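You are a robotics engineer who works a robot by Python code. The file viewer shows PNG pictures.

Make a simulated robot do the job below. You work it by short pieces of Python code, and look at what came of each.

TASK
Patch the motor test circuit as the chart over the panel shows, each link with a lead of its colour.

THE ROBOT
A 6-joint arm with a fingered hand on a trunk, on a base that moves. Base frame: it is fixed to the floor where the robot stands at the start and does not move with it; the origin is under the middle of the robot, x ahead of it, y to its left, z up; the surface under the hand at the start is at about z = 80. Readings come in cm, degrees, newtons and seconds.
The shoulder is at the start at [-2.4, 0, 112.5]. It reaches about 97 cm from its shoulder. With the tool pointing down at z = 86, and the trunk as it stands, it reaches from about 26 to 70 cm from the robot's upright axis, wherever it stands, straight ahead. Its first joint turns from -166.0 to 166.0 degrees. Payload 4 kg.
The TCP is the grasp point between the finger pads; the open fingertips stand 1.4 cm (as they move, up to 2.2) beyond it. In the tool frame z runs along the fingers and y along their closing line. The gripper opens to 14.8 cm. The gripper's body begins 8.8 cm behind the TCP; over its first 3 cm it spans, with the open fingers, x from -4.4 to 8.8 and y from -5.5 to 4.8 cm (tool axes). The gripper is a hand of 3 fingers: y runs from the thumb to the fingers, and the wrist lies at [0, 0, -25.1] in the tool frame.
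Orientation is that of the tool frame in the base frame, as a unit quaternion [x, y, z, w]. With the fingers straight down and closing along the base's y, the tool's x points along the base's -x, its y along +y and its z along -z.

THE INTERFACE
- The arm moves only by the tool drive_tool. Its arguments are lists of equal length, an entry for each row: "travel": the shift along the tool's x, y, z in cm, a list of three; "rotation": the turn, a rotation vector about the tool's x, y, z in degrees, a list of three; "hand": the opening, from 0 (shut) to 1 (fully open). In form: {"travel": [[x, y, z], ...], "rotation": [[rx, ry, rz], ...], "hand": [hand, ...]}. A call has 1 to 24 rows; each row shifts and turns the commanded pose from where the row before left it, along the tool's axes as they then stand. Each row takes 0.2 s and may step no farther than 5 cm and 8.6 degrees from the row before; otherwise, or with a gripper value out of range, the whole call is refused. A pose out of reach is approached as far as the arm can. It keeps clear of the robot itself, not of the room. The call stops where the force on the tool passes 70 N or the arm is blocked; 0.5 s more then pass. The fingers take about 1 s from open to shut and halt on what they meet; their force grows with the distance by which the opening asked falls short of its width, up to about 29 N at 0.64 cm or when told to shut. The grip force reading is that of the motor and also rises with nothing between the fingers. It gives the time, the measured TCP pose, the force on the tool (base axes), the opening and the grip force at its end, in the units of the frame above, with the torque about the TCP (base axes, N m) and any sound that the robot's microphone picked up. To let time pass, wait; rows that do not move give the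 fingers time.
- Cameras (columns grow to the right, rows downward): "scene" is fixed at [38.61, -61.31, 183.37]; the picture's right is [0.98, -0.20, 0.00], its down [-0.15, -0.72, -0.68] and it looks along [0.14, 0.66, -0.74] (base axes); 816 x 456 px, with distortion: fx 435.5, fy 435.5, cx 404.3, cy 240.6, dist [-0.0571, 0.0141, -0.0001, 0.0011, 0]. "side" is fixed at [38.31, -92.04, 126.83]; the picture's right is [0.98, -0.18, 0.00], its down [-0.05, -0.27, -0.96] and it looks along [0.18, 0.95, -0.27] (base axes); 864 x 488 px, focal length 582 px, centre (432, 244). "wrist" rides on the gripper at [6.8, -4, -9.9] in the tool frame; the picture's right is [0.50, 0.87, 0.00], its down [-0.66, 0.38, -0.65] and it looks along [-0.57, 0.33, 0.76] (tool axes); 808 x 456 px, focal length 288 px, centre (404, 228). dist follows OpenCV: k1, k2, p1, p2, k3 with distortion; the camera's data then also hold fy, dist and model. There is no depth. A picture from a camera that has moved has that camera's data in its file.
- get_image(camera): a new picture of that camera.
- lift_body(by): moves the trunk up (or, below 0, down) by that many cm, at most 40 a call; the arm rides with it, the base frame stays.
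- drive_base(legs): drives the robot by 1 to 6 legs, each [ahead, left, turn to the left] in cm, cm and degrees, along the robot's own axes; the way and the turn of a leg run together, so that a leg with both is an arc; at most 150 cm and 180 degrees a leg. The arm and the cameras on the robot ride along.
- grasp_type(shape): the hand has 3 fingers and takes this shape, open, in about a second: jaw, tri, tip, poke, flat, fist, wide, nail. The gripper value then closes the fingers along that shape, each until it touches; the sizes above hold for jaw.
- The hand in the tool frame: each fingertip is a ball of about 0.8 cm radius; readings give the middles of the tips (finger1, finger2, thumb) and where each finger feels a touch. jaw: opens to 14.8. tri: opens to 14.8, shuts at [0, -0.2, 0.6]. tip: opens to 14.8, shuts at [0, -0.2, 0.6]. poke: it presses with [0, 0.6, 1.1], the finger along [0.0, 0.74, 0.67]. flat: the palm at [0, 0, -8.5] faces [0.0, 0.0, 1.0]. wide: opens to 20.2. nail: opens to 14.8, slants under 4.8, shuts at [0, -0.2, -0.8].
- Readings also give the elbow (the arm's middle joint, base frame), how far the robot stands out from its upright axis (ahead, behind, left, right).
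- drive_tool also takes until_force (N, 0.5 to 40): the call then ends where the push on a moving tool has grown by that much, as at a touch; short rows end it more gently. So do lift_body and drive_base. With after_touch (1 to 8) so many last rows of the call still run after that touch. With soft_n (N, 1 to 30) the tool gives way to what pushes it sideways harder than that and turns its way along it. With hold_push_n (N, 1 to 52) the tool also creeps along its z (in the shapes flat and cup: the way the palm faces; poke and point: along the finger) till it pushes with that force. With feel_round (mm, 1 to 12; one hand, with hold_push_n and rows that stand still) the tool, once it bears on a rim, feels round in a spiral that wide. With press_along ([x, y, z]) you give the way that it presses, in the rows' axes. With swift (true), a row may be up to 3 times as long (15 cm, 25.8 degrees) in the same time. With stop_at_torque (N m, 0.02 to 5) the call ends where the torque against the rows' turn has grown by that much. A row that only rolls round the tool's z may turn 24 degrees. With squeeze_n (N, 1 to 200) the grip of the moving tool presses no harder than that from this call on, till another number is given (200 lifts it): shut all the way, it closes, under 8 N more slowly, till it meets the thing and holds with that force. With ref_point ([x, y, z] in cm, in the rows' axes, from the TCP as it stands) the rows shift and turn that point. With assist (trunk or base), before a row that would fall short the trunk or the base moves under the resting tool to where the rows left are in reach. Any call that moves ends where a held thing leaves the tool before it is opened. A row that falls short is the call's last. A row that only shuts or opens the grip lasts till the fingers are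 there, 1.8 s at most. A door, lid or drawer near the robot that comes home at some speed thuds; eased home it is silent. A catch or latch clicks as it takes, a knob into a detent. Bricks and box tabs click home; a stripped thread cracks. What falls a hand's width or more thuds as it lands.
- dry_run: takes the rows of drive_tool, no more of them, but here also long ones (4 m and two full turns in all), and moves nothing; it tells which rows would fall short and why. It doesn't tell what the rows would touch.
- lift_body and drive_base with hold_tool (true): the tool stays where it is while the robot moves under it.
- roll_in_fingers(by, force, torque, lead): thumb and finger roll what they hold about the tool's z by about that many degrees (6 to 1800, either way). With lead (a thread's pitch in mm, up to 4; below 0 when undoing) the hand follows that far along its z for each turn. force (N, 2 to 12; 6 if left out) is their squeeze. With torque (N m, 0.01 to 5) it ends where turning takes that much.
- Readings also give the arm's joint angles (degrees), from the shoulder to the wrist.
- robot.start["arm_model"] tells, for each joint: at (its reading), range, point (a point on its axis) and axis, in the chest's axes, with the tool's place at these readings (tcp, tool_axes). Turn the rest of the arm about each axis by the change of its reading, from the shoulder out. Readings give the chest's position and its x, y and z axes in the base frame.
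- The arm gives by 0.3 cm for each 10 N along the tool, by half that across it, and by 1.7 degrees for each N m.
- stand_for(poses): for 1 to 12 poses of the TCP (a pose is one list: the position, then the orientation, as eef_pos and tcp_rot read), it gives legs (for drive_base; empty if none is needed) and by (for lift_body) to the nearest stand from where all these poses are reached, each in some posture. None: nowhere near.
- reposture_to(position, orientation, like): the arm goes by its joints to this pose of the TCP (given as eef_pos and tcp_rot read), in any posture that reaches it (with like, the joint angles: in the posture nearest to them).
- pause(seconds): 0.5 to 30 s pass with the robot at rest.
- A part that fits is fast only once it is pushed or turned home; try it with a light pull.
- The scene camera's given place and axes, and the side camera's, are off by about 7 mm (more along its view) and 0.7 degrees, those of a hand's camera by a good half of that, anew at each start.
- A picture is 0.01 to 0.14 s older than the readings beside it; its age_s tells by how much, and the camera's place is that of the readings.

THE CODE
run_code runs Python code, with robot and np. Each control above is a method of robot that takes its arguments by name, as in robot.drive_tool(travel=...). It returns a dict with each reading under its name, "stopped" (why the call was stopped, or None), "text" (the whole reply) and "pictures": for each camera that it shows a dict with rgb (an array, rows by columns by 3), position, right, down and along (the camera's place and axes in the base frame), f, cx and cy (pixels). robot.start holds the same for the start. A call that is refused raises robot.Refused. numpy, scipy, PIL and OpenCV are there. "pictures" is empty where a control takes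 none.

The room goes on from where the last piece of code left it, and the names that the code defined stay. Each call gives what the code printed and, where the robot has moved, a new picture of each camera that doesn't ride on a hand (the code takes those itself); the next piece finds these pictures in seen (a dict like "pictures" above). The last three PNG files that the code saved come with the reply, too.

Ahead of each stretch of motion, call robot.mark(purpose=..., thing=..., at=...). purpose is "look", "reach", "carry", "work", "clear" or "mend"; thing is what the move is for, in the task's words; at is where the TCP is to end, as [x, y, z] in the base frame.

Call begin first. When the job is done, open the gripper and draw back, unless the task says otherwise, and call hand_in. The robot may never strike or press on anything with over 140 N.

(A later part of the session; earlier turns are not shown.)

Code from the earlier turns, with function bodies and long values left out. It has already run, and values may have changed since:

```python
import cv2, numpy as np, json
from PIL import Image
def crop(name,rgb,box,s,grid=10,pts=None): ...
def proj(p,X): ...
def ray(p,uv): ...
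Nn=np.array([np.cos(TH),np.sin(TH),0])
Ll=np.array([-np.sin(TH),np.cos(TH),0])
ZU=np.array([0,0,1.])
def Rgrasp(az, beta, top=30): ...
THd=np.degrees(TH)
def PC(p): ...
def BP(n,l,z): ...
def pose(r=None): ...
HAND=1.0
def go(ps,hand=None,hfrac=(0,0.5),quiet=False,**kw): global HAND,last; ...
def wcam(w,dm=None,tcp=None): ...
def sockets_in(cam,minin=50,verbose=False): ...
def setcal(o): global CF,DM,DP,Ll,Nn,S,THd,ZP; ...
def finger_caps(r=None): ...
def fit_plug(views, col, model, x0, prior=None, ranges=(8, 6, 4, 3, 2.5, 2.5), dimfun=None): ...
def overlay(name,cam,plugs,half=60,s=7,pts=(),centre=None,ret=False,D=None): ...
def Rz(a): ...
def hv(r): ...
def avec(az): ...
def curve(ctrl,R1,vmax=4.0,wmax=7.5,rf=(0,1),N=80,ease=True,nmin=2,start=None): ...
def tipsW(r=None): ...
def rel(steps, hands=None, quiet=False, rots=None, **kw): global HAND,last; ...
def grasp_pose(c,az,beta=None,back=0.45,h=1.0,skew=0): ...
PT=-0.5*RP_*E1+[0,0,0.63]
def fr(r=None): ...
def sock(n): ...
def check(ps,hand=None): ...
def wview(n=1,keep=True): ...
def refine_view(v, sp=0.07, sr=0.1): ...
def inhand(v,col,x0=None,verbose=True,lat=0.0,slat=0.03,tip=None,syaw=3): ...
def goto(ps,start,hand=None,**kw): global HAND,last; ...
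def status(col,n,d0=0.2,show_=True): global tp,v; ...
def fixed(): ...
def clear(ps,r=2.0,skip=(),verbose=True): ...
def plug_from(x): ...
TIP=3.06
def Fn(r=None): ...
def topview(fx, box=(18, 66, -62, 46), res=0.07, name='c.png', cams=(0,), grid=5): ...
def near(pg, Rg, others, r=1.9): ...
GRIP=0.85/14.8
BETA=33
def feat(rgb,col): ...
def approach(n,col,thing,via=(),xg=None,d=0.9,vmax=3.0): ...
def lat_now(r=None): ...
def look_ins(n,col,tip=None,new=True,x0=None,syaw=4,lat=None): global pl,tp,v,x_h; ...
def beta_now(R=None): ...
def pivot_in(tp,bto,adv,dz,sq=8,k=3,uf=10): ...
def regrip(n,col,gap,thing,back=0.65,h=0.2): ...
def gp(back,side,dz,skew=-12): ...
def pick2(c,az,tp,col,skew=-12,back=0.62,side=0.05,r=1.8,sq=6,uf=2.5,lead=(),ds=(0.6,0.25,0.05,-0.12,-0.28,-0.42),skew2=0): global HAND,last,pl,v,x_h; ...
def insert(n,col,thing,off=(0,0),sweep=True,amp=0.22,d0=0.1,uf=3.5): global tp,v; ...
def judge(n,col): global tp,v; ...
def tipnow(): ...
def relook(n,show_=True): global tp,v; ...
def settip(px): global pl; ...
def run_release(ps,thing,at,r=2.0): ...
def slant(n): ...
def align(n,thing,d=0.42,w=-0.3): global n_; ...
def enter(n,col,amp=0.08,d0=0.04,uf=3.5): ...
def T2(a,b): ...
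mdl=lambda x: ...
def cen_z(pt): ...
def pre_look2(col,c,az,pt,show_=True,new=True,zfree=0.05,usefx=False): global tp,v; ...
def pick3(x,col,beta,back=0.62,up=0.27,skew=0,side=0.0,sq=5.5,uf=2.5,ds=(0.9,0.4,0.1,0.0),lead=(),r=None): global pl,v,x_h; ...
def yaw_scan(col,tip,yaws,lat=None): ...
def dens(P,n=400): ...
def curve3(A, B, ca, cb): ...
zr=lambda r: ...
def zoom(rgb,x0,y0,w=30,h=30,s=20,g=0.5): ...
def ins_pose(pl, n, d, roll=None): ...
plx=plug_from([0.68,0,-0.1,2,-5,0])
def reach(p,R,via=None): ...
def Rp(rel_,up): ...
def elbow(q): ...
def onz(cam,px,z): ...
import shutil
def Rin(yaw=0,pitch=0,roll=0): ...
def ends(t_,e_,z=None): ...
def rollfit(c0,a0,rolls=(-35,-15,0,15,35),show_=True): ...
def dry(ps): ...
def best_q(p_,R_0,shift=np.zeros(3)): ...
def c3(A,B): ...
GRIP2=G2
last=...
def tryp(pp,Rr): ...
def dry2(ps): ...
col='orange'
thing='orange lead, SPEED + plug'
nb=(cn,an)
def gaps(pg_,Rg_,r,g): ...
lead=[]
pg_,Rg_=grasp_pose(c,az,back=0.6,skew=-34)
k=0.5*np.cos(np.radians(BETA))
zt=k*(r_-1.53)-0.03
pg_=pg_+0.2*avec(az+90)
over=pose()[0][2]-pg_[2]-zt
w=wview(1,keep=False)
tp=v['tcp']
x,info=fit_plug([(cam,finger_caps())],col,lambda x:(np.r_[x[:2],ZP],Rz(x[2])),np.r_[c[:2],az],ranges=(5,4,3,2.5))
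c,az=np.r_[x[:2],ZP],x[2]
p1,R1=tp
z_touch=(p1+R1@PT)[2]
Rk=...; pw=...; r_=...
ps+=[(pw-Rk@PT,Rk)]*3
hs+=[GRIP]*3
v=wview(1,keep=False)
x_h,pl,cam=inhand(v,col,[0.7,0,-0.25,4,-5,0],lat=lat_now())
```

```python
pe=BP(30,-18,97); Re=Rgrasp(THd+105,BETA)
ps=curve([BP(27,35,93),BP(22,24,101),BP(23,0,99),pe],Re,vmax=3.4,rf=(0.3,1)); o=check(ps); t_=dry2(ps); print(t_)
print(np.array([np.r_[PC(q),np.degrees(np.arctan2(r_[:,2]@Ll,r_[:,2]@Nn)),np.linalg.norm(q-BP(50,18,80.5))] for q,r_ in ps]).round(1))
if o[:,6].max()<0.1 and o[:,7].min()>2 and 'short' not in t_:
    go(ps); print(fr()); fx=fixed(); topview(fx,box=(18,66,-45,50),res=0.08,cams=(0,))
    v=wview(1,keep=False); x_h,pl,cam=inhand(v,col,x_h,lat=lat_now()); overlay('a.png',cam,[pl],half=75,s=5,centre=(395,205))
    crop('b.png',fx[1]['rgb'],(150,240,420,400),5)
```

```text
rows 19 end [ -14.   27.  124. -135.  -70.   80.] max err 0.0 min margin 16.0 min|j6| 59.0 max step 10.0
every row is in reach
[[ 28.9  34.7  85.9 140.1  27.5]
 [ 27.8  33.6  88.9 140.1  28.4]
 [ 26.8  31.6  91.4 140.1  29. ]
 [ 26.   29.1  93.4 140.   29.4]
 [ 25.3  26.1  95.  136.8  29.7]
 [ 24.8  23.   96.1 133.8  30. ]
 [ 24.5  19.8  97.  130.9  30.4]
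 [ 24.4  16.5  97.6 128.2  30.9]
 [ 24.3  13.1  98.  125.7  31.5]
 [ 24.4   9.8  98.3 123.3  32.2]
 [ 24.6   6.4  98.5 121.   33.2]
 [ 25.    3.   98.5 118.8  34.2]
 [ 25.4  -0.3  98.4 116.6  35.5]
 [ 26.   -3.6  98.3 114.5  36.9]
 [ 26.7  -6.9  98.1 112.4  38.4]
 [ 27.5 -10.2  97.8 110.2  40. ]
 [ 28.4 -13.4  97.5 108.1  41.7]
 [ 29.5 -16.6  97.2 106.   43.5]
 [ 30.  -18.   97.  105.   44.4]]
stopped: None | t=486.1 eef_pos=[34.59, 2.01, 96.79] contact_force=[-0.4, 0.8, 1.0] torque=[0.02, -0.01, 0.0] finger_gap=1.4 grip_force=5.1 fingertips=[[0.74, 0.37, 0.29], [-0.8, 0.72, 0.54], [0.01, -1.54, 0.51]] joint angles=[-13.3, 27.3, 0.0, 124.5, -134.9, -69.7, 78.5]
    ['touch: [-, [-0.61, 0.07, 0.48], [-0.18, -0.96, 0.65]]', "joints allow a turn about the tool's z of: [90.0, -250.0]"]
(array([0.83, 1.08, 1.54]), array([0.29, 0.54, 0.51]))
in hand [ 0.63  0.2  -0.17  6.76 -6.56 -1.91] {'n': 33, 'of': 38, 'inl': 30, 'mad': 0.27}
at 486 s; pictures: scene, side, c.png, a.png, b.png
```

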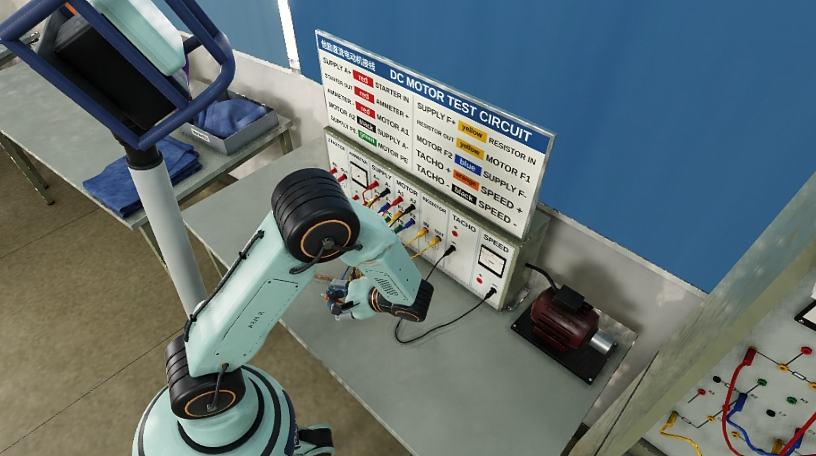

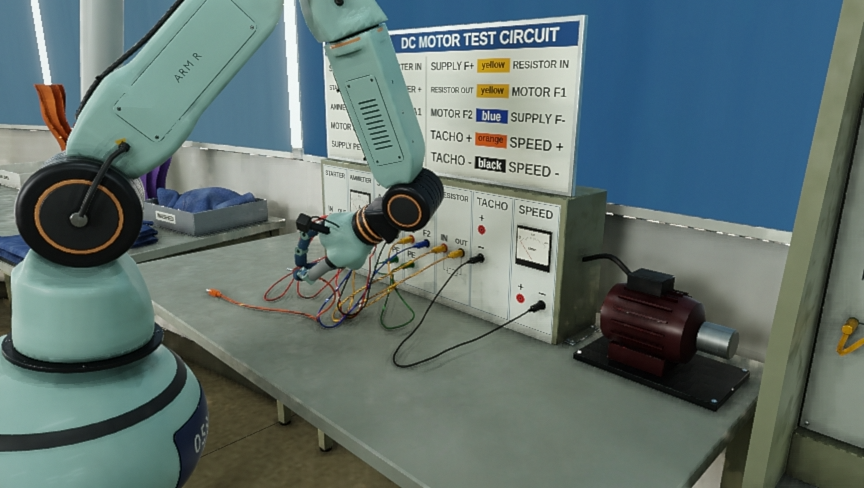

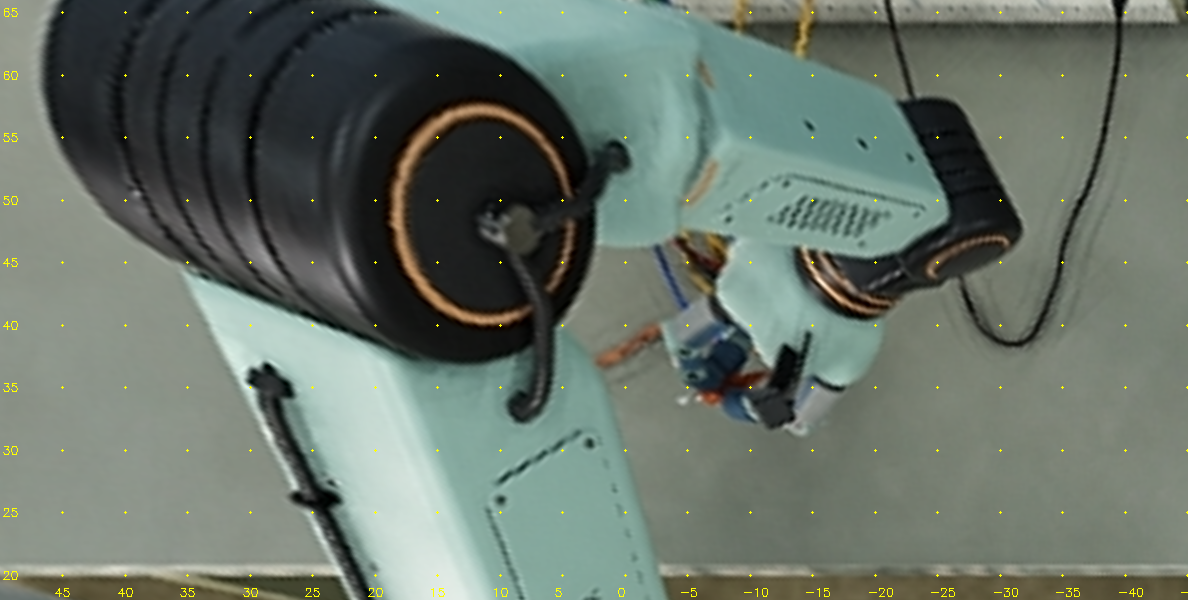

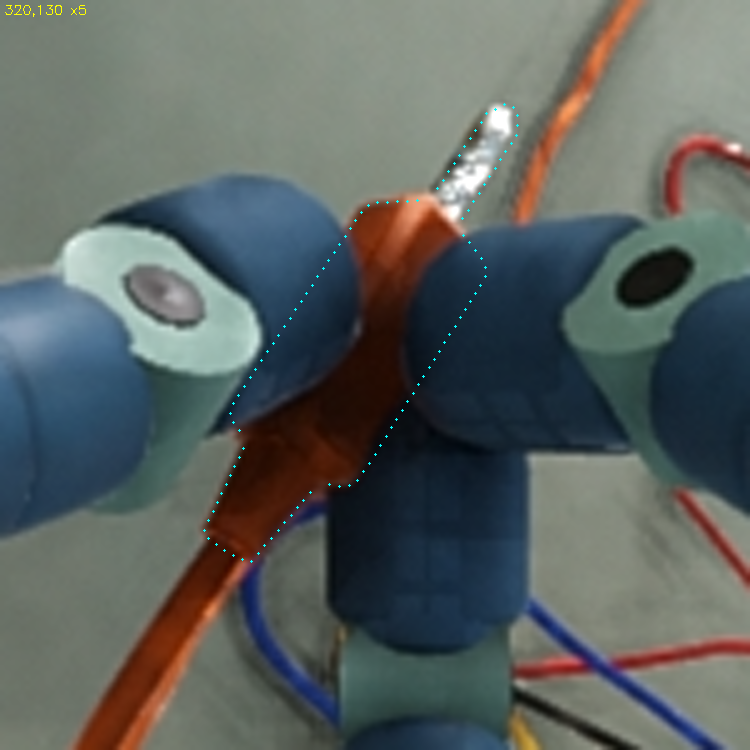

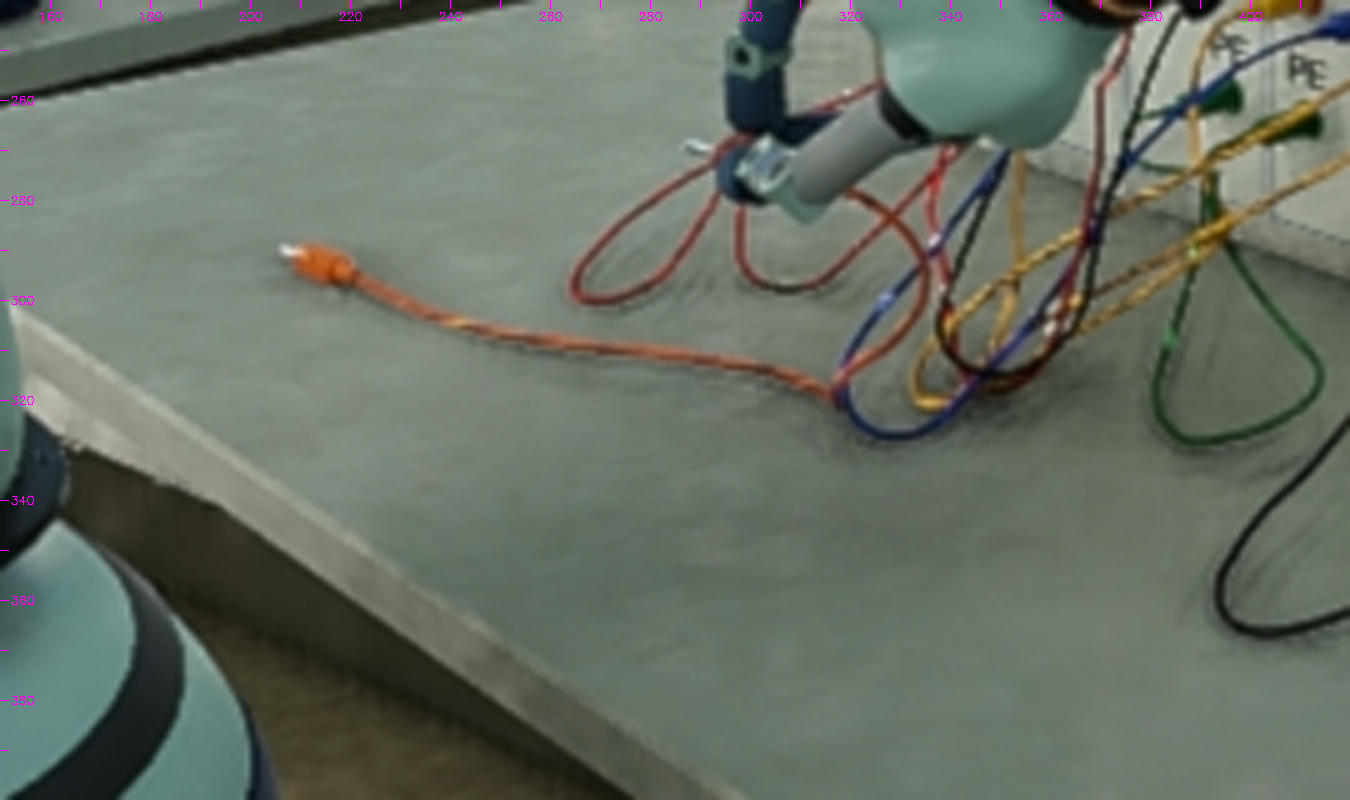

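```python
ROLL=0
pi_,Ri=ins_pose(plug_from([0.65,0.17,-0.2,6,-6,0]),'SP+',1.1)
ps=curve([BP(31,-34,96),BP(39,-44,95),BP(50,-37,91),pi_-5*Nn+[0,0,0.6],pi_],Ri,vmax=3.2,wmax=7.5,rf=(0.0,0.8)); o=check(ps); cl=clear(ps,r=1.4); t_=dry2(ps); print(t_)
print(np.array([np.r_[PC(q),np.degrees(np.arctan2(r_[:,2]@Ll,r_[:,2]@Nn))] for q,r_ in ps]).round(1))
if o[:,6].max()<0.1 and o[:,7].min()>2 and cl['plugs']>0.4 and cl['panel']>1.5 and 'short' not in t_:
    go(ps); print(fr()); x_h=np.array([0.65,0.17,-0.2,5,-6,0]); look_ins('SP+',col); Image.fromarray(v['rgb']).save('a.png')
```

```text
rows 19 end [-20.  40. 115.  -9. -33.  60.] max err 0.0 min margin 19.0 min|j6| 33.0 max step 15.0
clearance {'panel': 2.6, 'table': 6.3, 'plugs': 1.9} {'panel': (18, np.int64(0)), 'table': (18, np.int64(20)), 'plugs': (18, ('SP-', 11))}
every row is in reach
[[ 29.8 -19.6  96.7 101.8]
 [ 30.3 -22.6  96.5  96.4]
 [ 31.  -25.5  96.3  90.7]
 [ 32.  -28.4  96.1  84.4]
 [ 33.4 -31.   95.7  77.5]
 [ 34.9 -33.3  95.3  70.6]
 [ 36.6 -35.   94.9  63.6]
 [ 38.5 -36.3  94.4  56.5]
 [ 40.4 -37.2  93.8  49.5]
 [ 42.4 -37.8  93.3  42.4]
 [ 44.4 -38.1  92.6  35.2]
 [ 46.3 -38.2  92.   28. ]
 [ 48.2 -38.1  91.4  20.7]
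 [ 50.1 -37.9  90.8  13.5]
 [ 51.8 -37.6  90.2   6.1]
 [ 53.4 -37.4  89.7  -1.3]
 [ 55.5 -37.1  89.   -6.2]
 [ 58.4 -36.8  88.3  -6.2]
 [ 59.8 -36.8  88.1  -6.2]]
stopped: None | t=490.7 eef_pos=[70.19, 3.65, 88.04] contact_force=[-0.1, -0.4, -0.7] torque=[0.03, -0.02, 0.01] finger_gap=1.42 grip_force=6.0 fingertips=[[0.74, 0.37, 0.29], [-0.84, 0.69, 0.38], [-0.07, -1.49, 0.57]] joint angles=[-20.1, 39.5, 0.0, 114.9, -8.5, -32.2, 59.0]
    ['touch: [-, [-0.68, 0.12, 0.57], [-0.22, -0.98, 0.48]]', "joints allow a turn about the tool's z of: [110.0, -230.0]"]
(array([0.83, 1.09, 1.49]), array([0.29, 0.38, 0.57]))
['SP+']
view shift [-0.01  0.02 -0.01 -0.    0.    0.  ] res px 0.03
lat 0.15 in hand [ 0.58  0.19 -0.21  3.04 -4.16 -1.83] axis height at pinch -0.25 {'n': 30, 'of': 33, 'inl': 30, 'mad': 0.12}
tip - socket (n,l,z) [-1.   -0.05 -0.1 ] axis [ 1.   -0.05 -0.04] tip px [421.64 155.55]
at 491 s; pictures: scene, side, b.png, a.png
```

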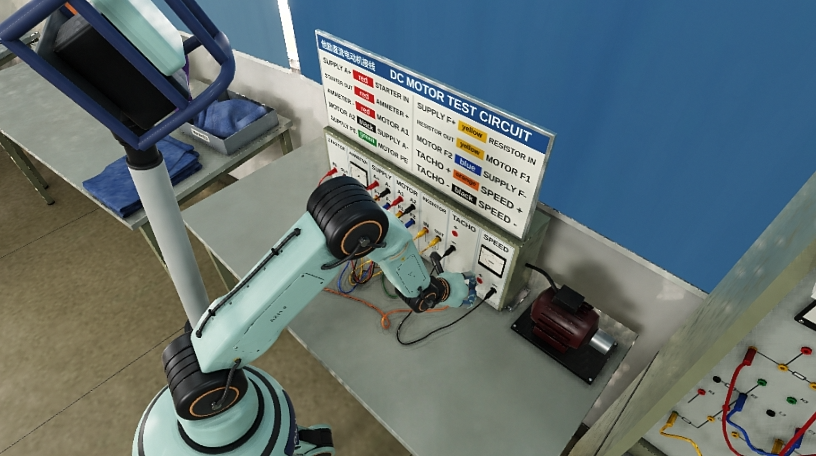

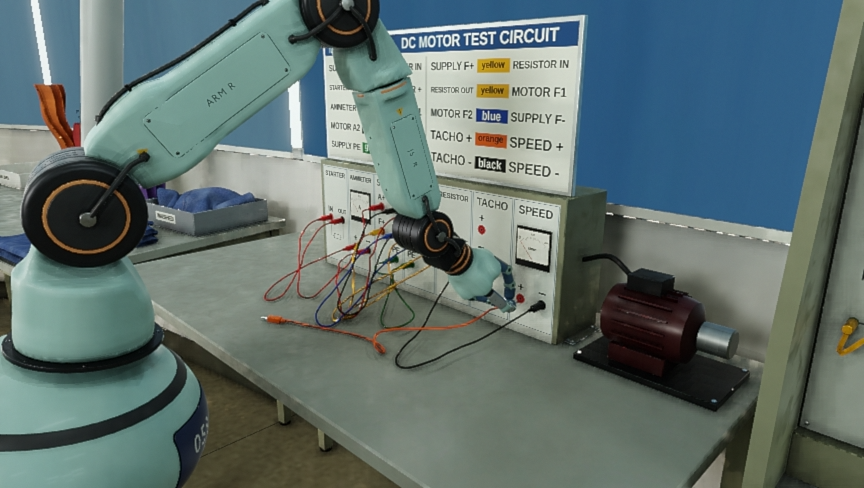

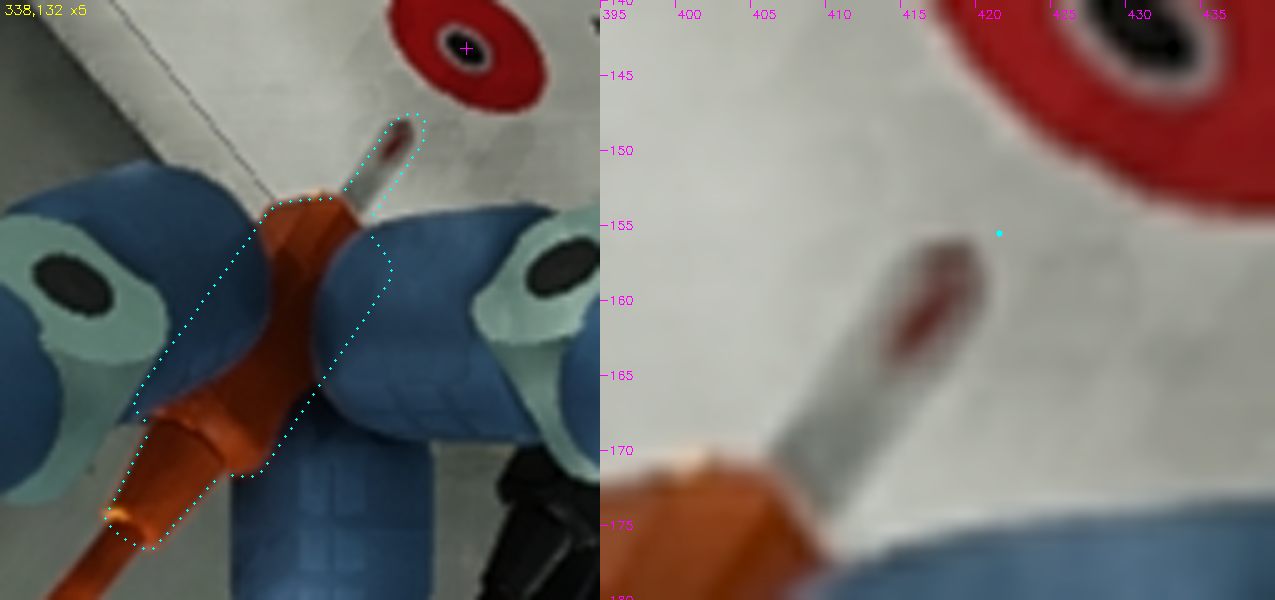

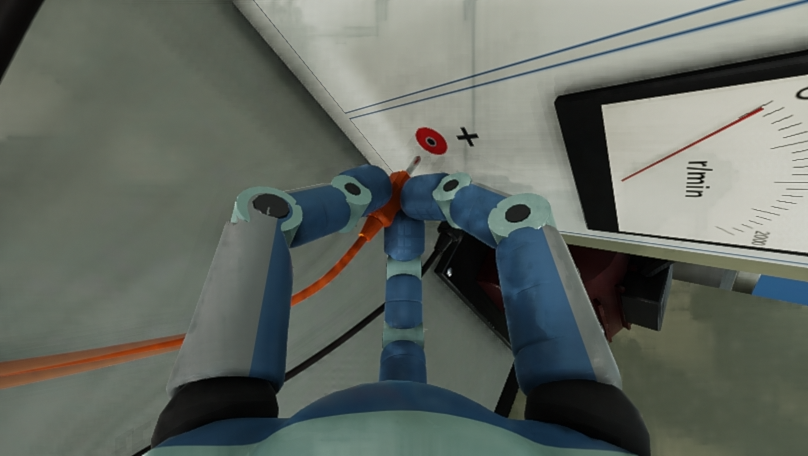

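```python
look_ins('SP+',col,tip=(419.8,156.1),new=False,x0=x_h)
shutil.copy('b.png','a.png')
clear([ins_pose(pl,'SP+',-0.6)],r=1.4); align('SP+',thing)
```

```text
lat 0.15 in hand [ 0.59  0.18 -0.26  2.59 -2.21 -3.68] axis height at pinch -0.28 {'n': 29, 'of': 33, 'inl': 29, 'mad': 0.12}
tip - socket (n,l,z) [-1.   -0.08 -0.25] axis [ 1.   -0.06 -0.07] tip px [419.84 156.16]
clearance {'panel': 1.0, 'table': 6.3, 'plugs': 1.1} {'panel': (0, np.int64(0)), 'table': (0, np.int64(20)), 'plugs': (0, ('SP-', 13))}
stopped: None | t=491.6 eef_pos=[70.63, 3.94, 88.33] contact_force=[0.1, 0.8, -0.5] torque=[0.02, -0.01, 0.01] finger_gap=1.42 grip_force=5.9 fingertips=[[0.74, 0.37, 0.29], [-0.84, 0.69, 0.38], [-0.07, -1.49, 0.57]] joint angles=[-18.2, 40.9, 0.0, 115.2, -16.2, -38.2, 62.7]
    ['touch: [-, [-0.74, 0.11, 0.41], [-0.19, -1.07, 0.56]]', "joints allow a turn about the tool's z of: [110.0, -230.0]"]
view shift [ 0.05  0.03  0.06  0.01 -0.01 -0.  ] res px 0.06
tip by the old estimate [-0.4   0.12  0.31] px [419.84 156.16] hole px [419.71 153.97] target seen True
at 492 s; pictures: scene, side, a.png, b.png
```

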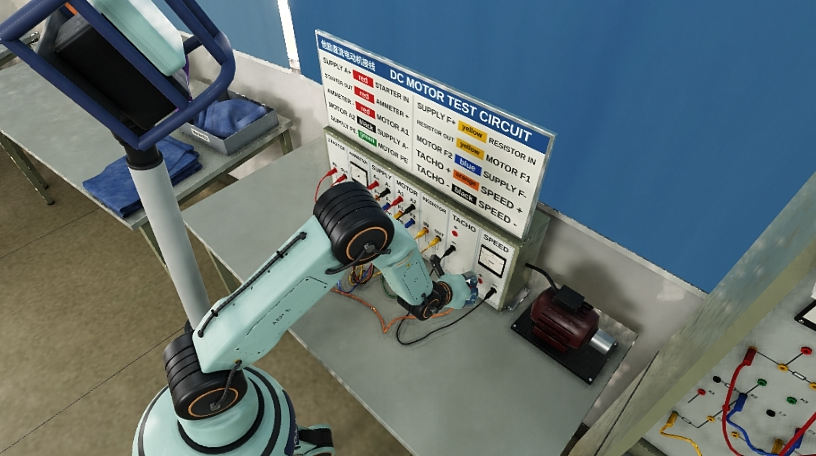

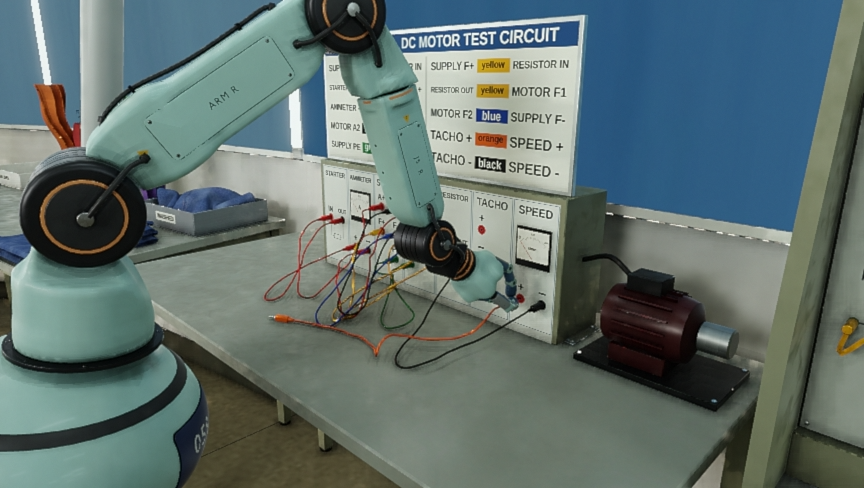

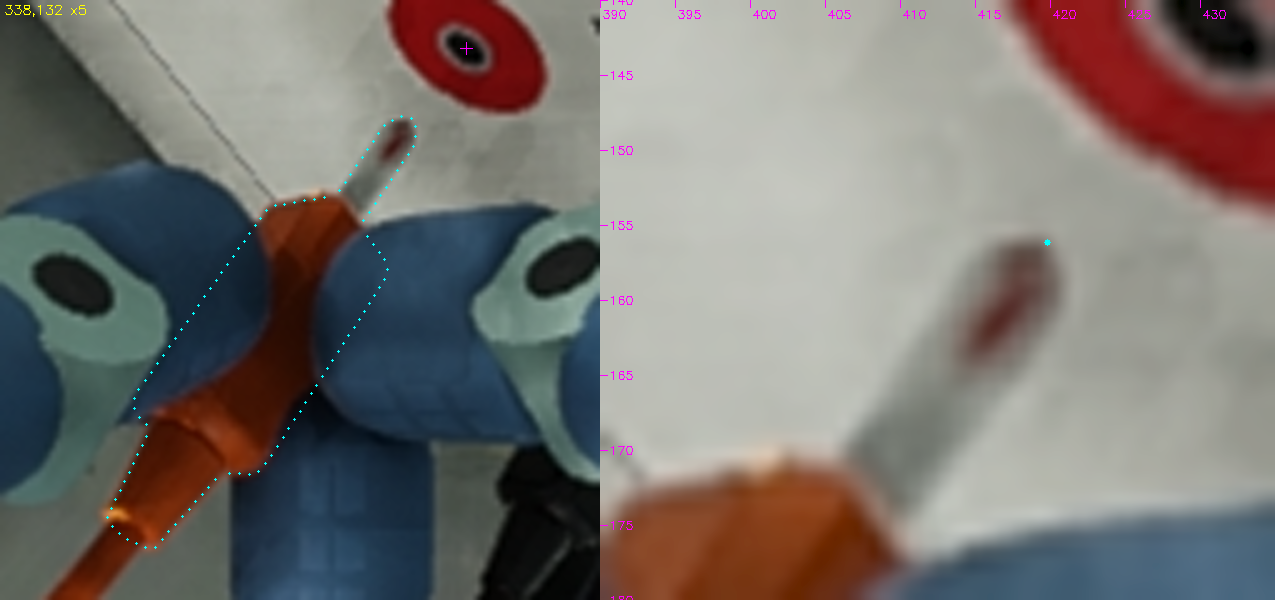

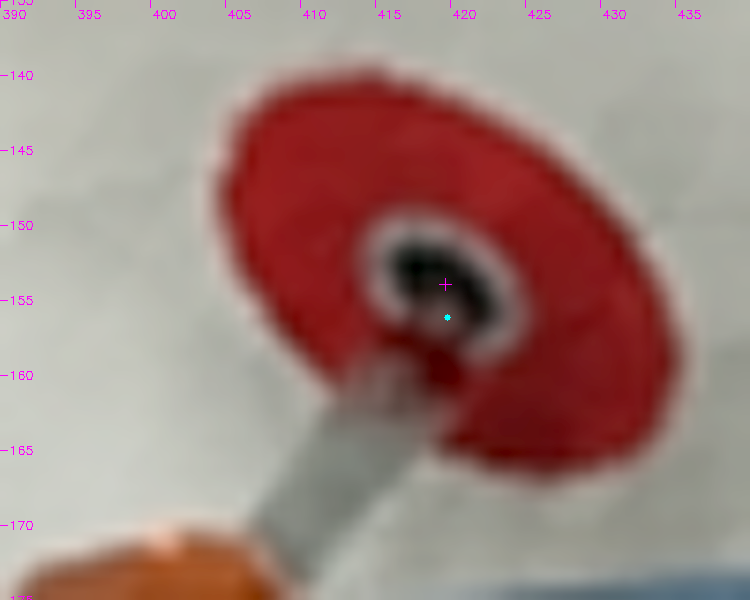

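```python
settip((420.1,155.6))
ok,x=enter('SP+',col,amp=0.06,d0=0.03)
```

```text
tip shift [0.02 0.02 0.01]
stopped: stopped in row 6: the force on the tool changed by as much as was asked; the commanded pose now lies on the row's line, as far along as the tool got | t=493.4 eef_pos=[70.99, 3.95, 87.96] contact_force=[-1.0, -0.7, -0.5] torque=[-0.03, 0.0, -0.02] finger_gap=1.42 grip_force=5.5 fingertips=[[0.74, 0.37, 0.29], [-1.05, 0.57, 0.56], [0.05, -1.5, 0.46]] joint angles=[-18.0, 41.6, 0.0, 114.3, -16.5, -38.1, 62.9]
    ['touch: [-, [-0.81, 0.09, 0.51], [-0.31, -1.02, 0.58]]', "joints allow a turn about the tool's z of: [110.0, -230.0]", "stopped in row 6: the force on the tool changed by as much as was asked; the commanded pose now lies on the row's line, as far along as the tool got"]
view shift [ 0.01 -0.03  0.02  0.   -0.   -0.  ] res px 0.03
tip by the old estimate [-0.08 -0.09 -0.03]
gap, yaw, pitch, roll, dl, dz [ 1.57  0.78  0.18 -8.18 -0.02  0.01] {'n': 16, 'of': 36, 'inl': 15, 'mad': 0.02}
by the hole: centre [ 0.78  0.24 -0.18] axis at pinch (left,up) [ 0.19 -0.21] yaw,pitch [ 3.3 -1.8] lat reading 0.16
NOT SURE [-1.22 -0.01 -0.5 ]
at 493 s; pictures: scene, side, b.png
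```

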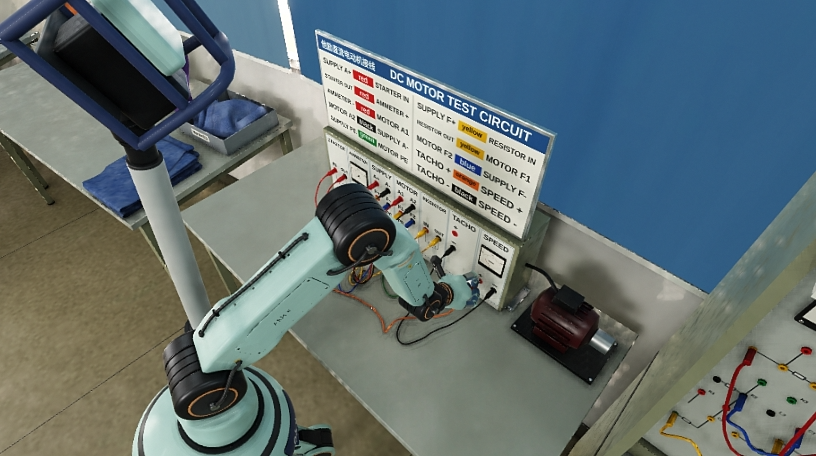

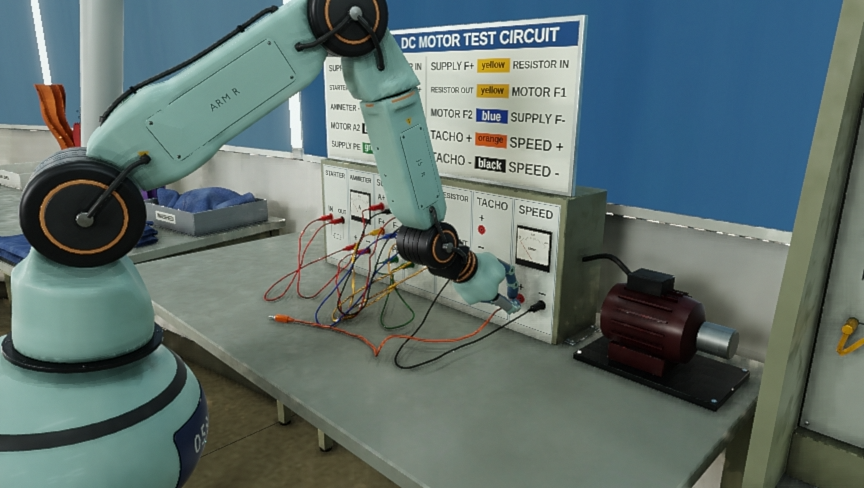

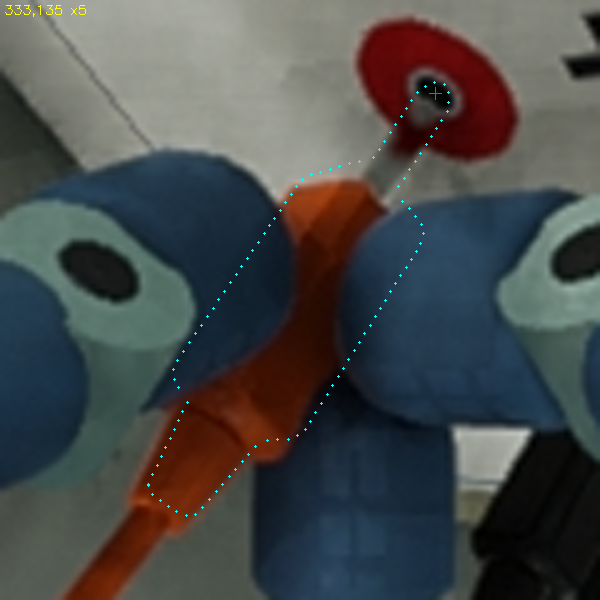

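```python
v=wview(3,keep=False); v['sock']=sockets_in(wcam(v),minin=42); tp=refine_view(v); cam=wcam(v,tcp=tp)
print('hole px',proj(cam,sock('SP+'))[0],'old tip px',proj(cam,tp[0]+tp[1]@(pl[0]+(TIP+0.03)*pl[1][:,0]))[0], 'u',slant('SP+')[0],PC(slant('SP+')[1]))
Image.fromarray(zoom(v['rgb'],398,140,40,40,18,0.7)).save('a.png')
look_ins('SP+',col,new=False,x0=x_h)
```

```text
view shift [ 0.01 -0.03  0.02  0.   -0.   -0.  ] res px 0.03
hole px [420.18 153.67] old tip px [420.1 155.6] u 0.760158003952439 [ 0.   -0.56 -0.83]
lat 0.16 in hand [ 0.58  0.2  -0.25  3.51 -3.56 -0.98] axis height at pinch -0.28 {'n': 28, 'of': 31, 'inl': 28, 'mad': 0.11}
tip - socket (n,l,z) [-0.12 -0.04  0.04] axis [1.   0.02 0.03] tip px [420.33 155.23]
at 493 s; pictures: a.png, b.png
```

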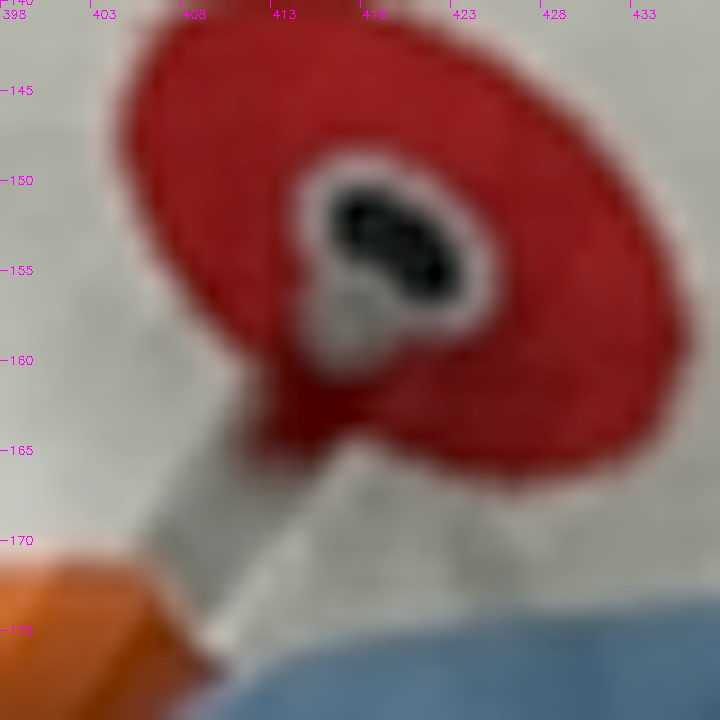

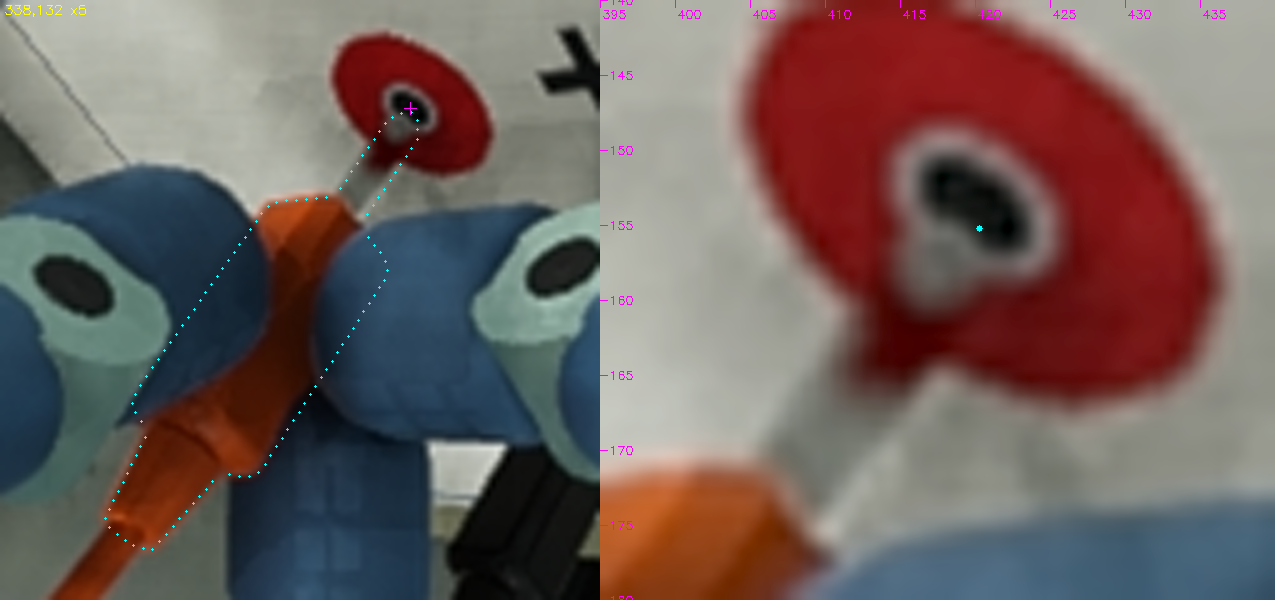

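```python
cam=wcam(v,tcp=tp); r_=np.ravel(ray(cam,np.array([419.3,155.4])))[-3:]; s_=sock('SP+')
Tc=cam['position']+r_*(((s_+0.03*Nn)-cam['position'])@Nn)/(r_@Nn); off=Tc-s_; print('tip on the face, off by',PC(off))
Tt=tp[1].T@(Tc-0.03*Nn-tp[0]); pl=(Tt-TIP*pl[1][:,0],pl[1]); lat_off=off-(off@Nn)*Nn
robot.mark(purpose='mend',thing=thing,at=ins_pose(pl,'SP+',-1.6)[0].tolist())
rel([-0.2*Nn,-lat_off-0.02*Nn]); relook('SP+')
```

```text
tip on the face, off by [ 0.03 -0.12 -0.16]
stopped: None | t=494.0 eef_pos=[70.83, 3.91, 88.1] contact_force=[-0.2, 0.3, -0.2] torque=[-0.02, 0.0, -0.02] finger_gap=1.42 grip_force=5.4 fingertips=[[0.74, 0.37, 0.29], [-1.05, 0.57, 0.56], [0.05, -1.5, 0.46]] joint angles=[-18.1, 41.3, 0.0, 114.8, -16.3, -38.3, 62.8]
    ['touch: [-, [-0.69, 0.12, 0.48], [-0.34, -1.04, 0.62]]', "joints allow a turn about the tool's z of: [110.0, -230.0]"]
view shift [ 0.04  0.01  0.05  0.   -0.01 -0.  ] res px 0.06
tip by the old estimate [-0.16 -0.05 -0.04] px [419.31 155.39] hole px [420.63 152.98] target seen True
at 494 s; pictures: scene, side, b.png
```

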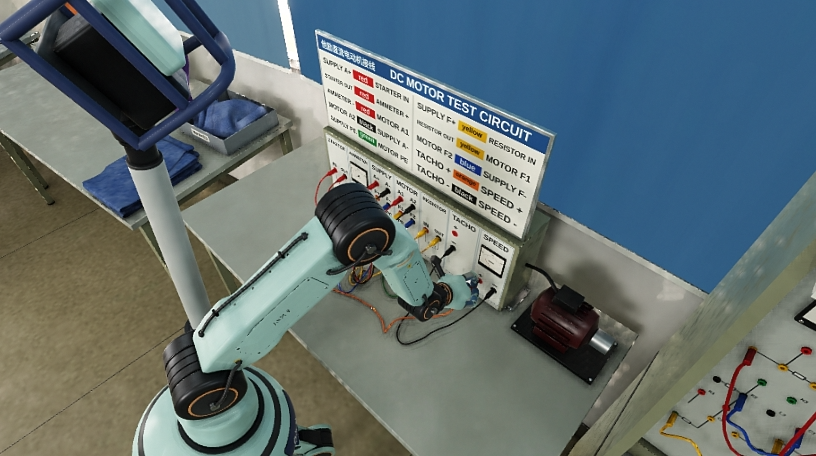

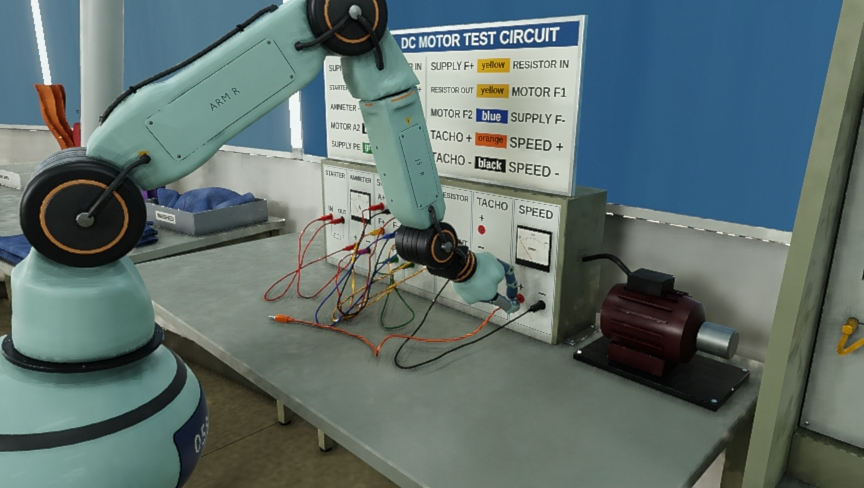

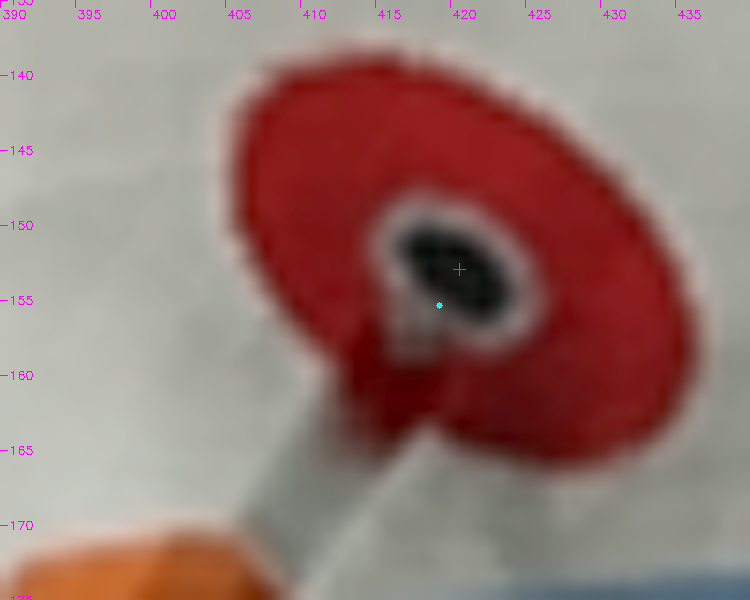

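```python
import inspect
n='SP+'
robot.mark(purpose='work',thing=thing,at=ins_pose(pl,n,-1.6)[0].tolist())
rel([0.06*Nn+0.055*Ll+0.05*ZU,0.15*Nn+0.01*Ll+0.01*ZU,0.17*Nn,0.17*Nn,0.17*Nn],until_force=3.5)
ok,x=judge(n,col)
```

```text
stopped: None | t=495.3 eef_pos=[71.27, 4.34, 88.13] contact_force=[-1.8, -1.1, 0.8] torque=[0.01, 0.03, -0.02] finger_gap=1.42 grip_force=5.3 fingertips=[[0.74, 0.37, 0.29], [-1.05, 0.57, 0.56], [0.05, -1.5, 0.46]] joint angles=[-18.4, 41.7, 0.0, 113.4, -16.2, -37.2, 63.1]
    ['touch: [-, [-0.64, 0.1, 0.4], [-0.29, -0.98, 0.62]]', "joints allow a turn about the tool's z of: [110.0, -230.0]"]
view shift [ 0.04  0.03  0.04  0.   -0.01 -0.  ] res px 0.06
tip by the old estimate [0.46 0.06 0.04]
gap, yaw, pitch, roll, dl, dz [ 1.2   1.56 -0.99 -5.94  0.03  0.  ] {'n': 26, 'of': 31, 'inl': 26, 'mad': 0.18}
by the hole: centre [ 0.71  0.07 -0.45] axis at pinch (left,up) [ 0.02 -0.49] yaw,pitch [ 4.  -3.1] lat reading 0.17
entered [-2.11  0.11  0.8 ]
at 495 s; pictures: scene, side, b.png
```

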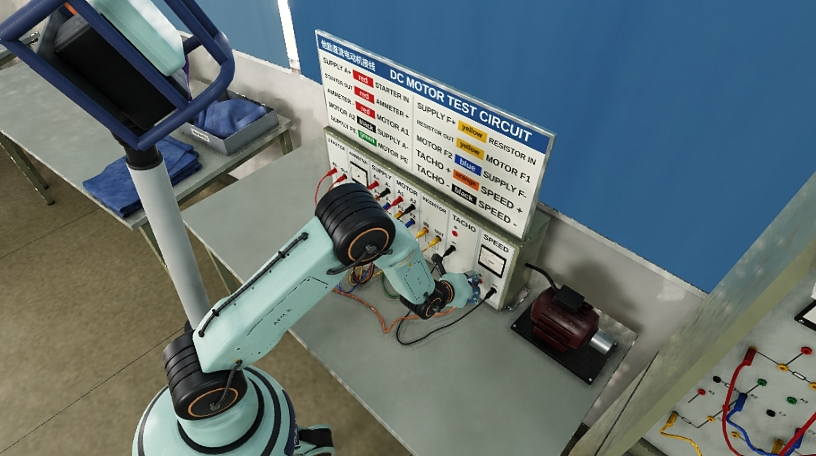

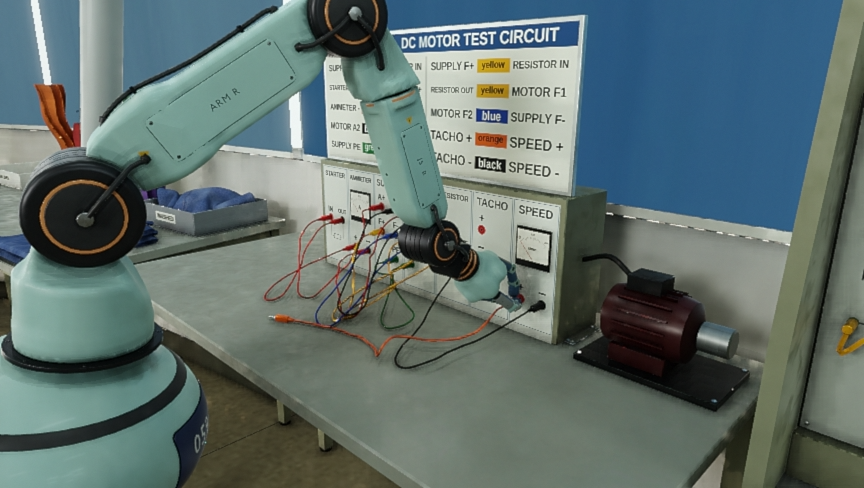

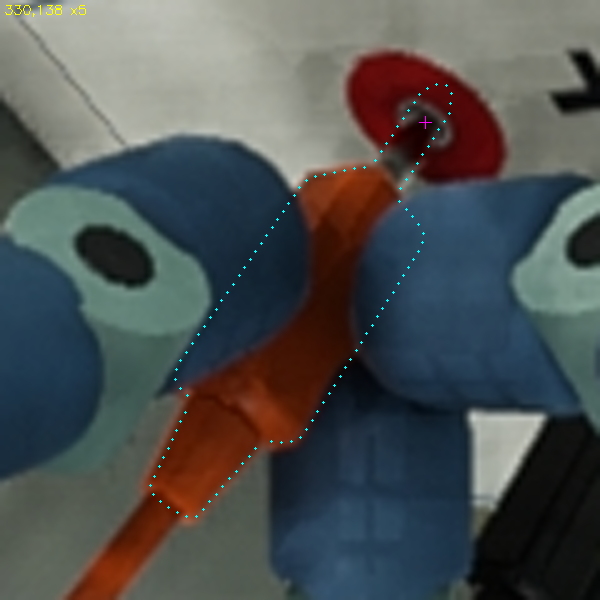

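```python
print('beta',beta_now())
b=min(38,beta_now())
pivot_in(tp,b,0.45,-0.06,sq=8); x=status(col,n,0.85)
```

```text
beta 35.086209499127015
stopped: None | t=496.4 eef_pos=[71.67, 4.62, 88.15] contact_force=[-3.4, -2.6, -0.1] torque=[-0.05, 0.02, 0.01] finger_gap=1.44 grip_force=8.3 fingertips=[[0.42, 0.17, 0.12], [-0.79, 0.7, 0.4], [-0.04, -1.34, 0.53]] joint angles=[-18.5, 42.0, 0.0, 112.5, -16.3, -36.7, 63.3]
    ['touch: [-, [-0.61, 0.33, 0.42], [-0.23, -0.86, 0.51]]', "joints allow a turn about the tool's z of: [110.0, -230.0]"]
beta 35.1
TCP-socket [-2.92 -0.08  1.27] F(n,l,z) [-4.27 -0.21 -0.1 ] r [0.45 1.06 1.34]
gap, yaw, pitch, roll, dl, dz [0.84 1.48 0.49 8.16 0.   0.01] {'n': 24, 'of': 33, 'inl': 24, 'mad': 0.13}
at 496 s; pictures: scene, side, b.png
```

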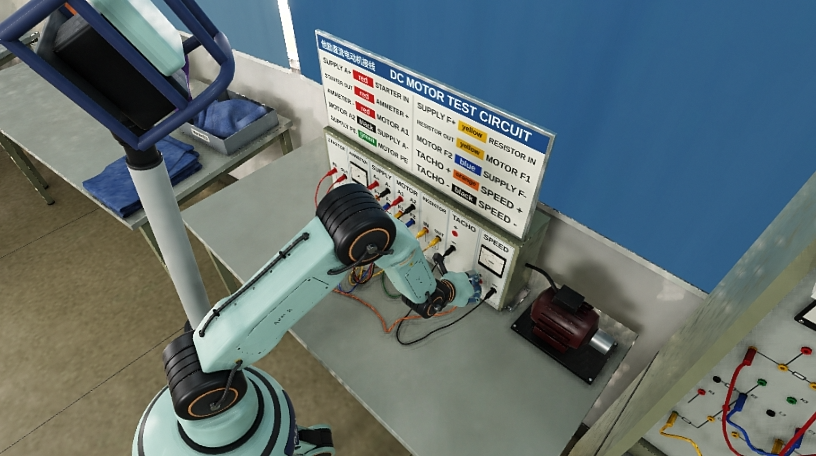

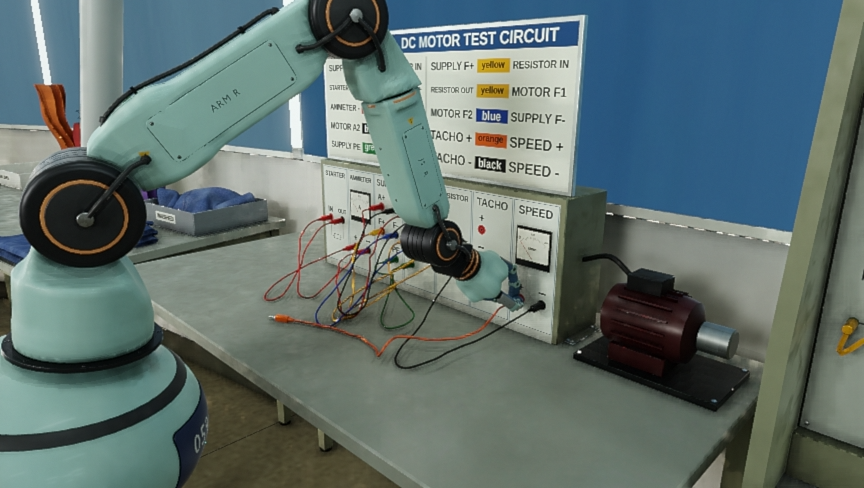

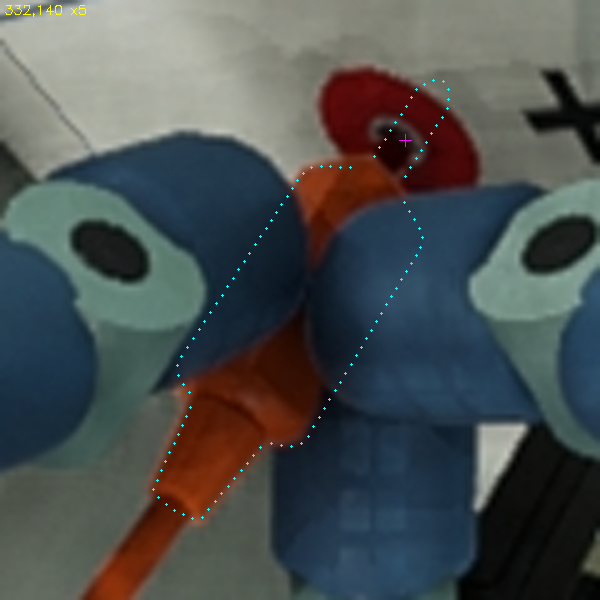

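```python
p,R=tp; print('pinch - socket',PC(p+R@PT-sock(n)))
T=np.array(last['fingertips']); print([PC(p+R@t-sock(n)).round(2) for t in T])
for t in last.get('touch') or []: print(t)
for t in ([-0.61, 0.33, 0.42], [-0.23, -0.86, 0.51]): print(PC(p+R@np.array(t)-sock(n)))
print(GRIP,GRIP2,HAND,PT,TIP)
```

```text
pinch - socket [-2.84 -0.08  0.28]
[array([-2.56, -0.03,  1.57]), array([-2.83, -1.09,  0.77]), array([-2.84,  1.06,  0.39])]
None
[-0.61, 0.33, 0.42]
[-0.23, -0.86, 0.51]
[-2.81 -0.68  0.73]
[-2.83  0.55  0.46]
0.05743243243243243 0.040540540540540536 0.040540540540540536 [-0.66 -0.38  0.63] 3.06
at 496 s; pictures: none, as the robot has not moved
```

```python
x=regrip(n,col,x[0],thing,back=0.7,h=0.0)
```

```text
shift [-0.09  0.08 -0.28]
stopped: None | t=498.9 eef_pos=[71.72, 4.68, 87.72] contact_force=[-0.1, 1.8, 0.7] torque=[0.03, -0.04, -0.01] finger_gap=1.15 grip_force=10.2 fingertips=[[0.66, 0.38, 0.29], [-1.1, 0.78, 0.59], [-0.01, -1.11, 0.49]] joint angles=[-18.7, 42.5, 0.0, 112.5, -16.0, -37.3, 63.0]
    ['mean force: [-0.29, 0.35, 0.33]', 'touch: [[0.3, 0.49, 1.04], [-0.87, 0.3, 0.52], [-0.18, -0.83, 0.58]]', "joints allow a turn about the tool's z of: [110.0, -230.0]"]
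TCP-socket [-2.86 -0.05  0.94] F(n,l,z) [0.94 1.54 0.7 ] r [0.76 1.35 1.11]
gap, yaw, pitch, roll, dl, dz [ 0.83  2.79  0.93  3.97 -0.02  0.04] {'n': 27, 'of': 33, 'inl': 26, 'mad': 0.33}
at 499 s; pictures: scene, side, b.png
```

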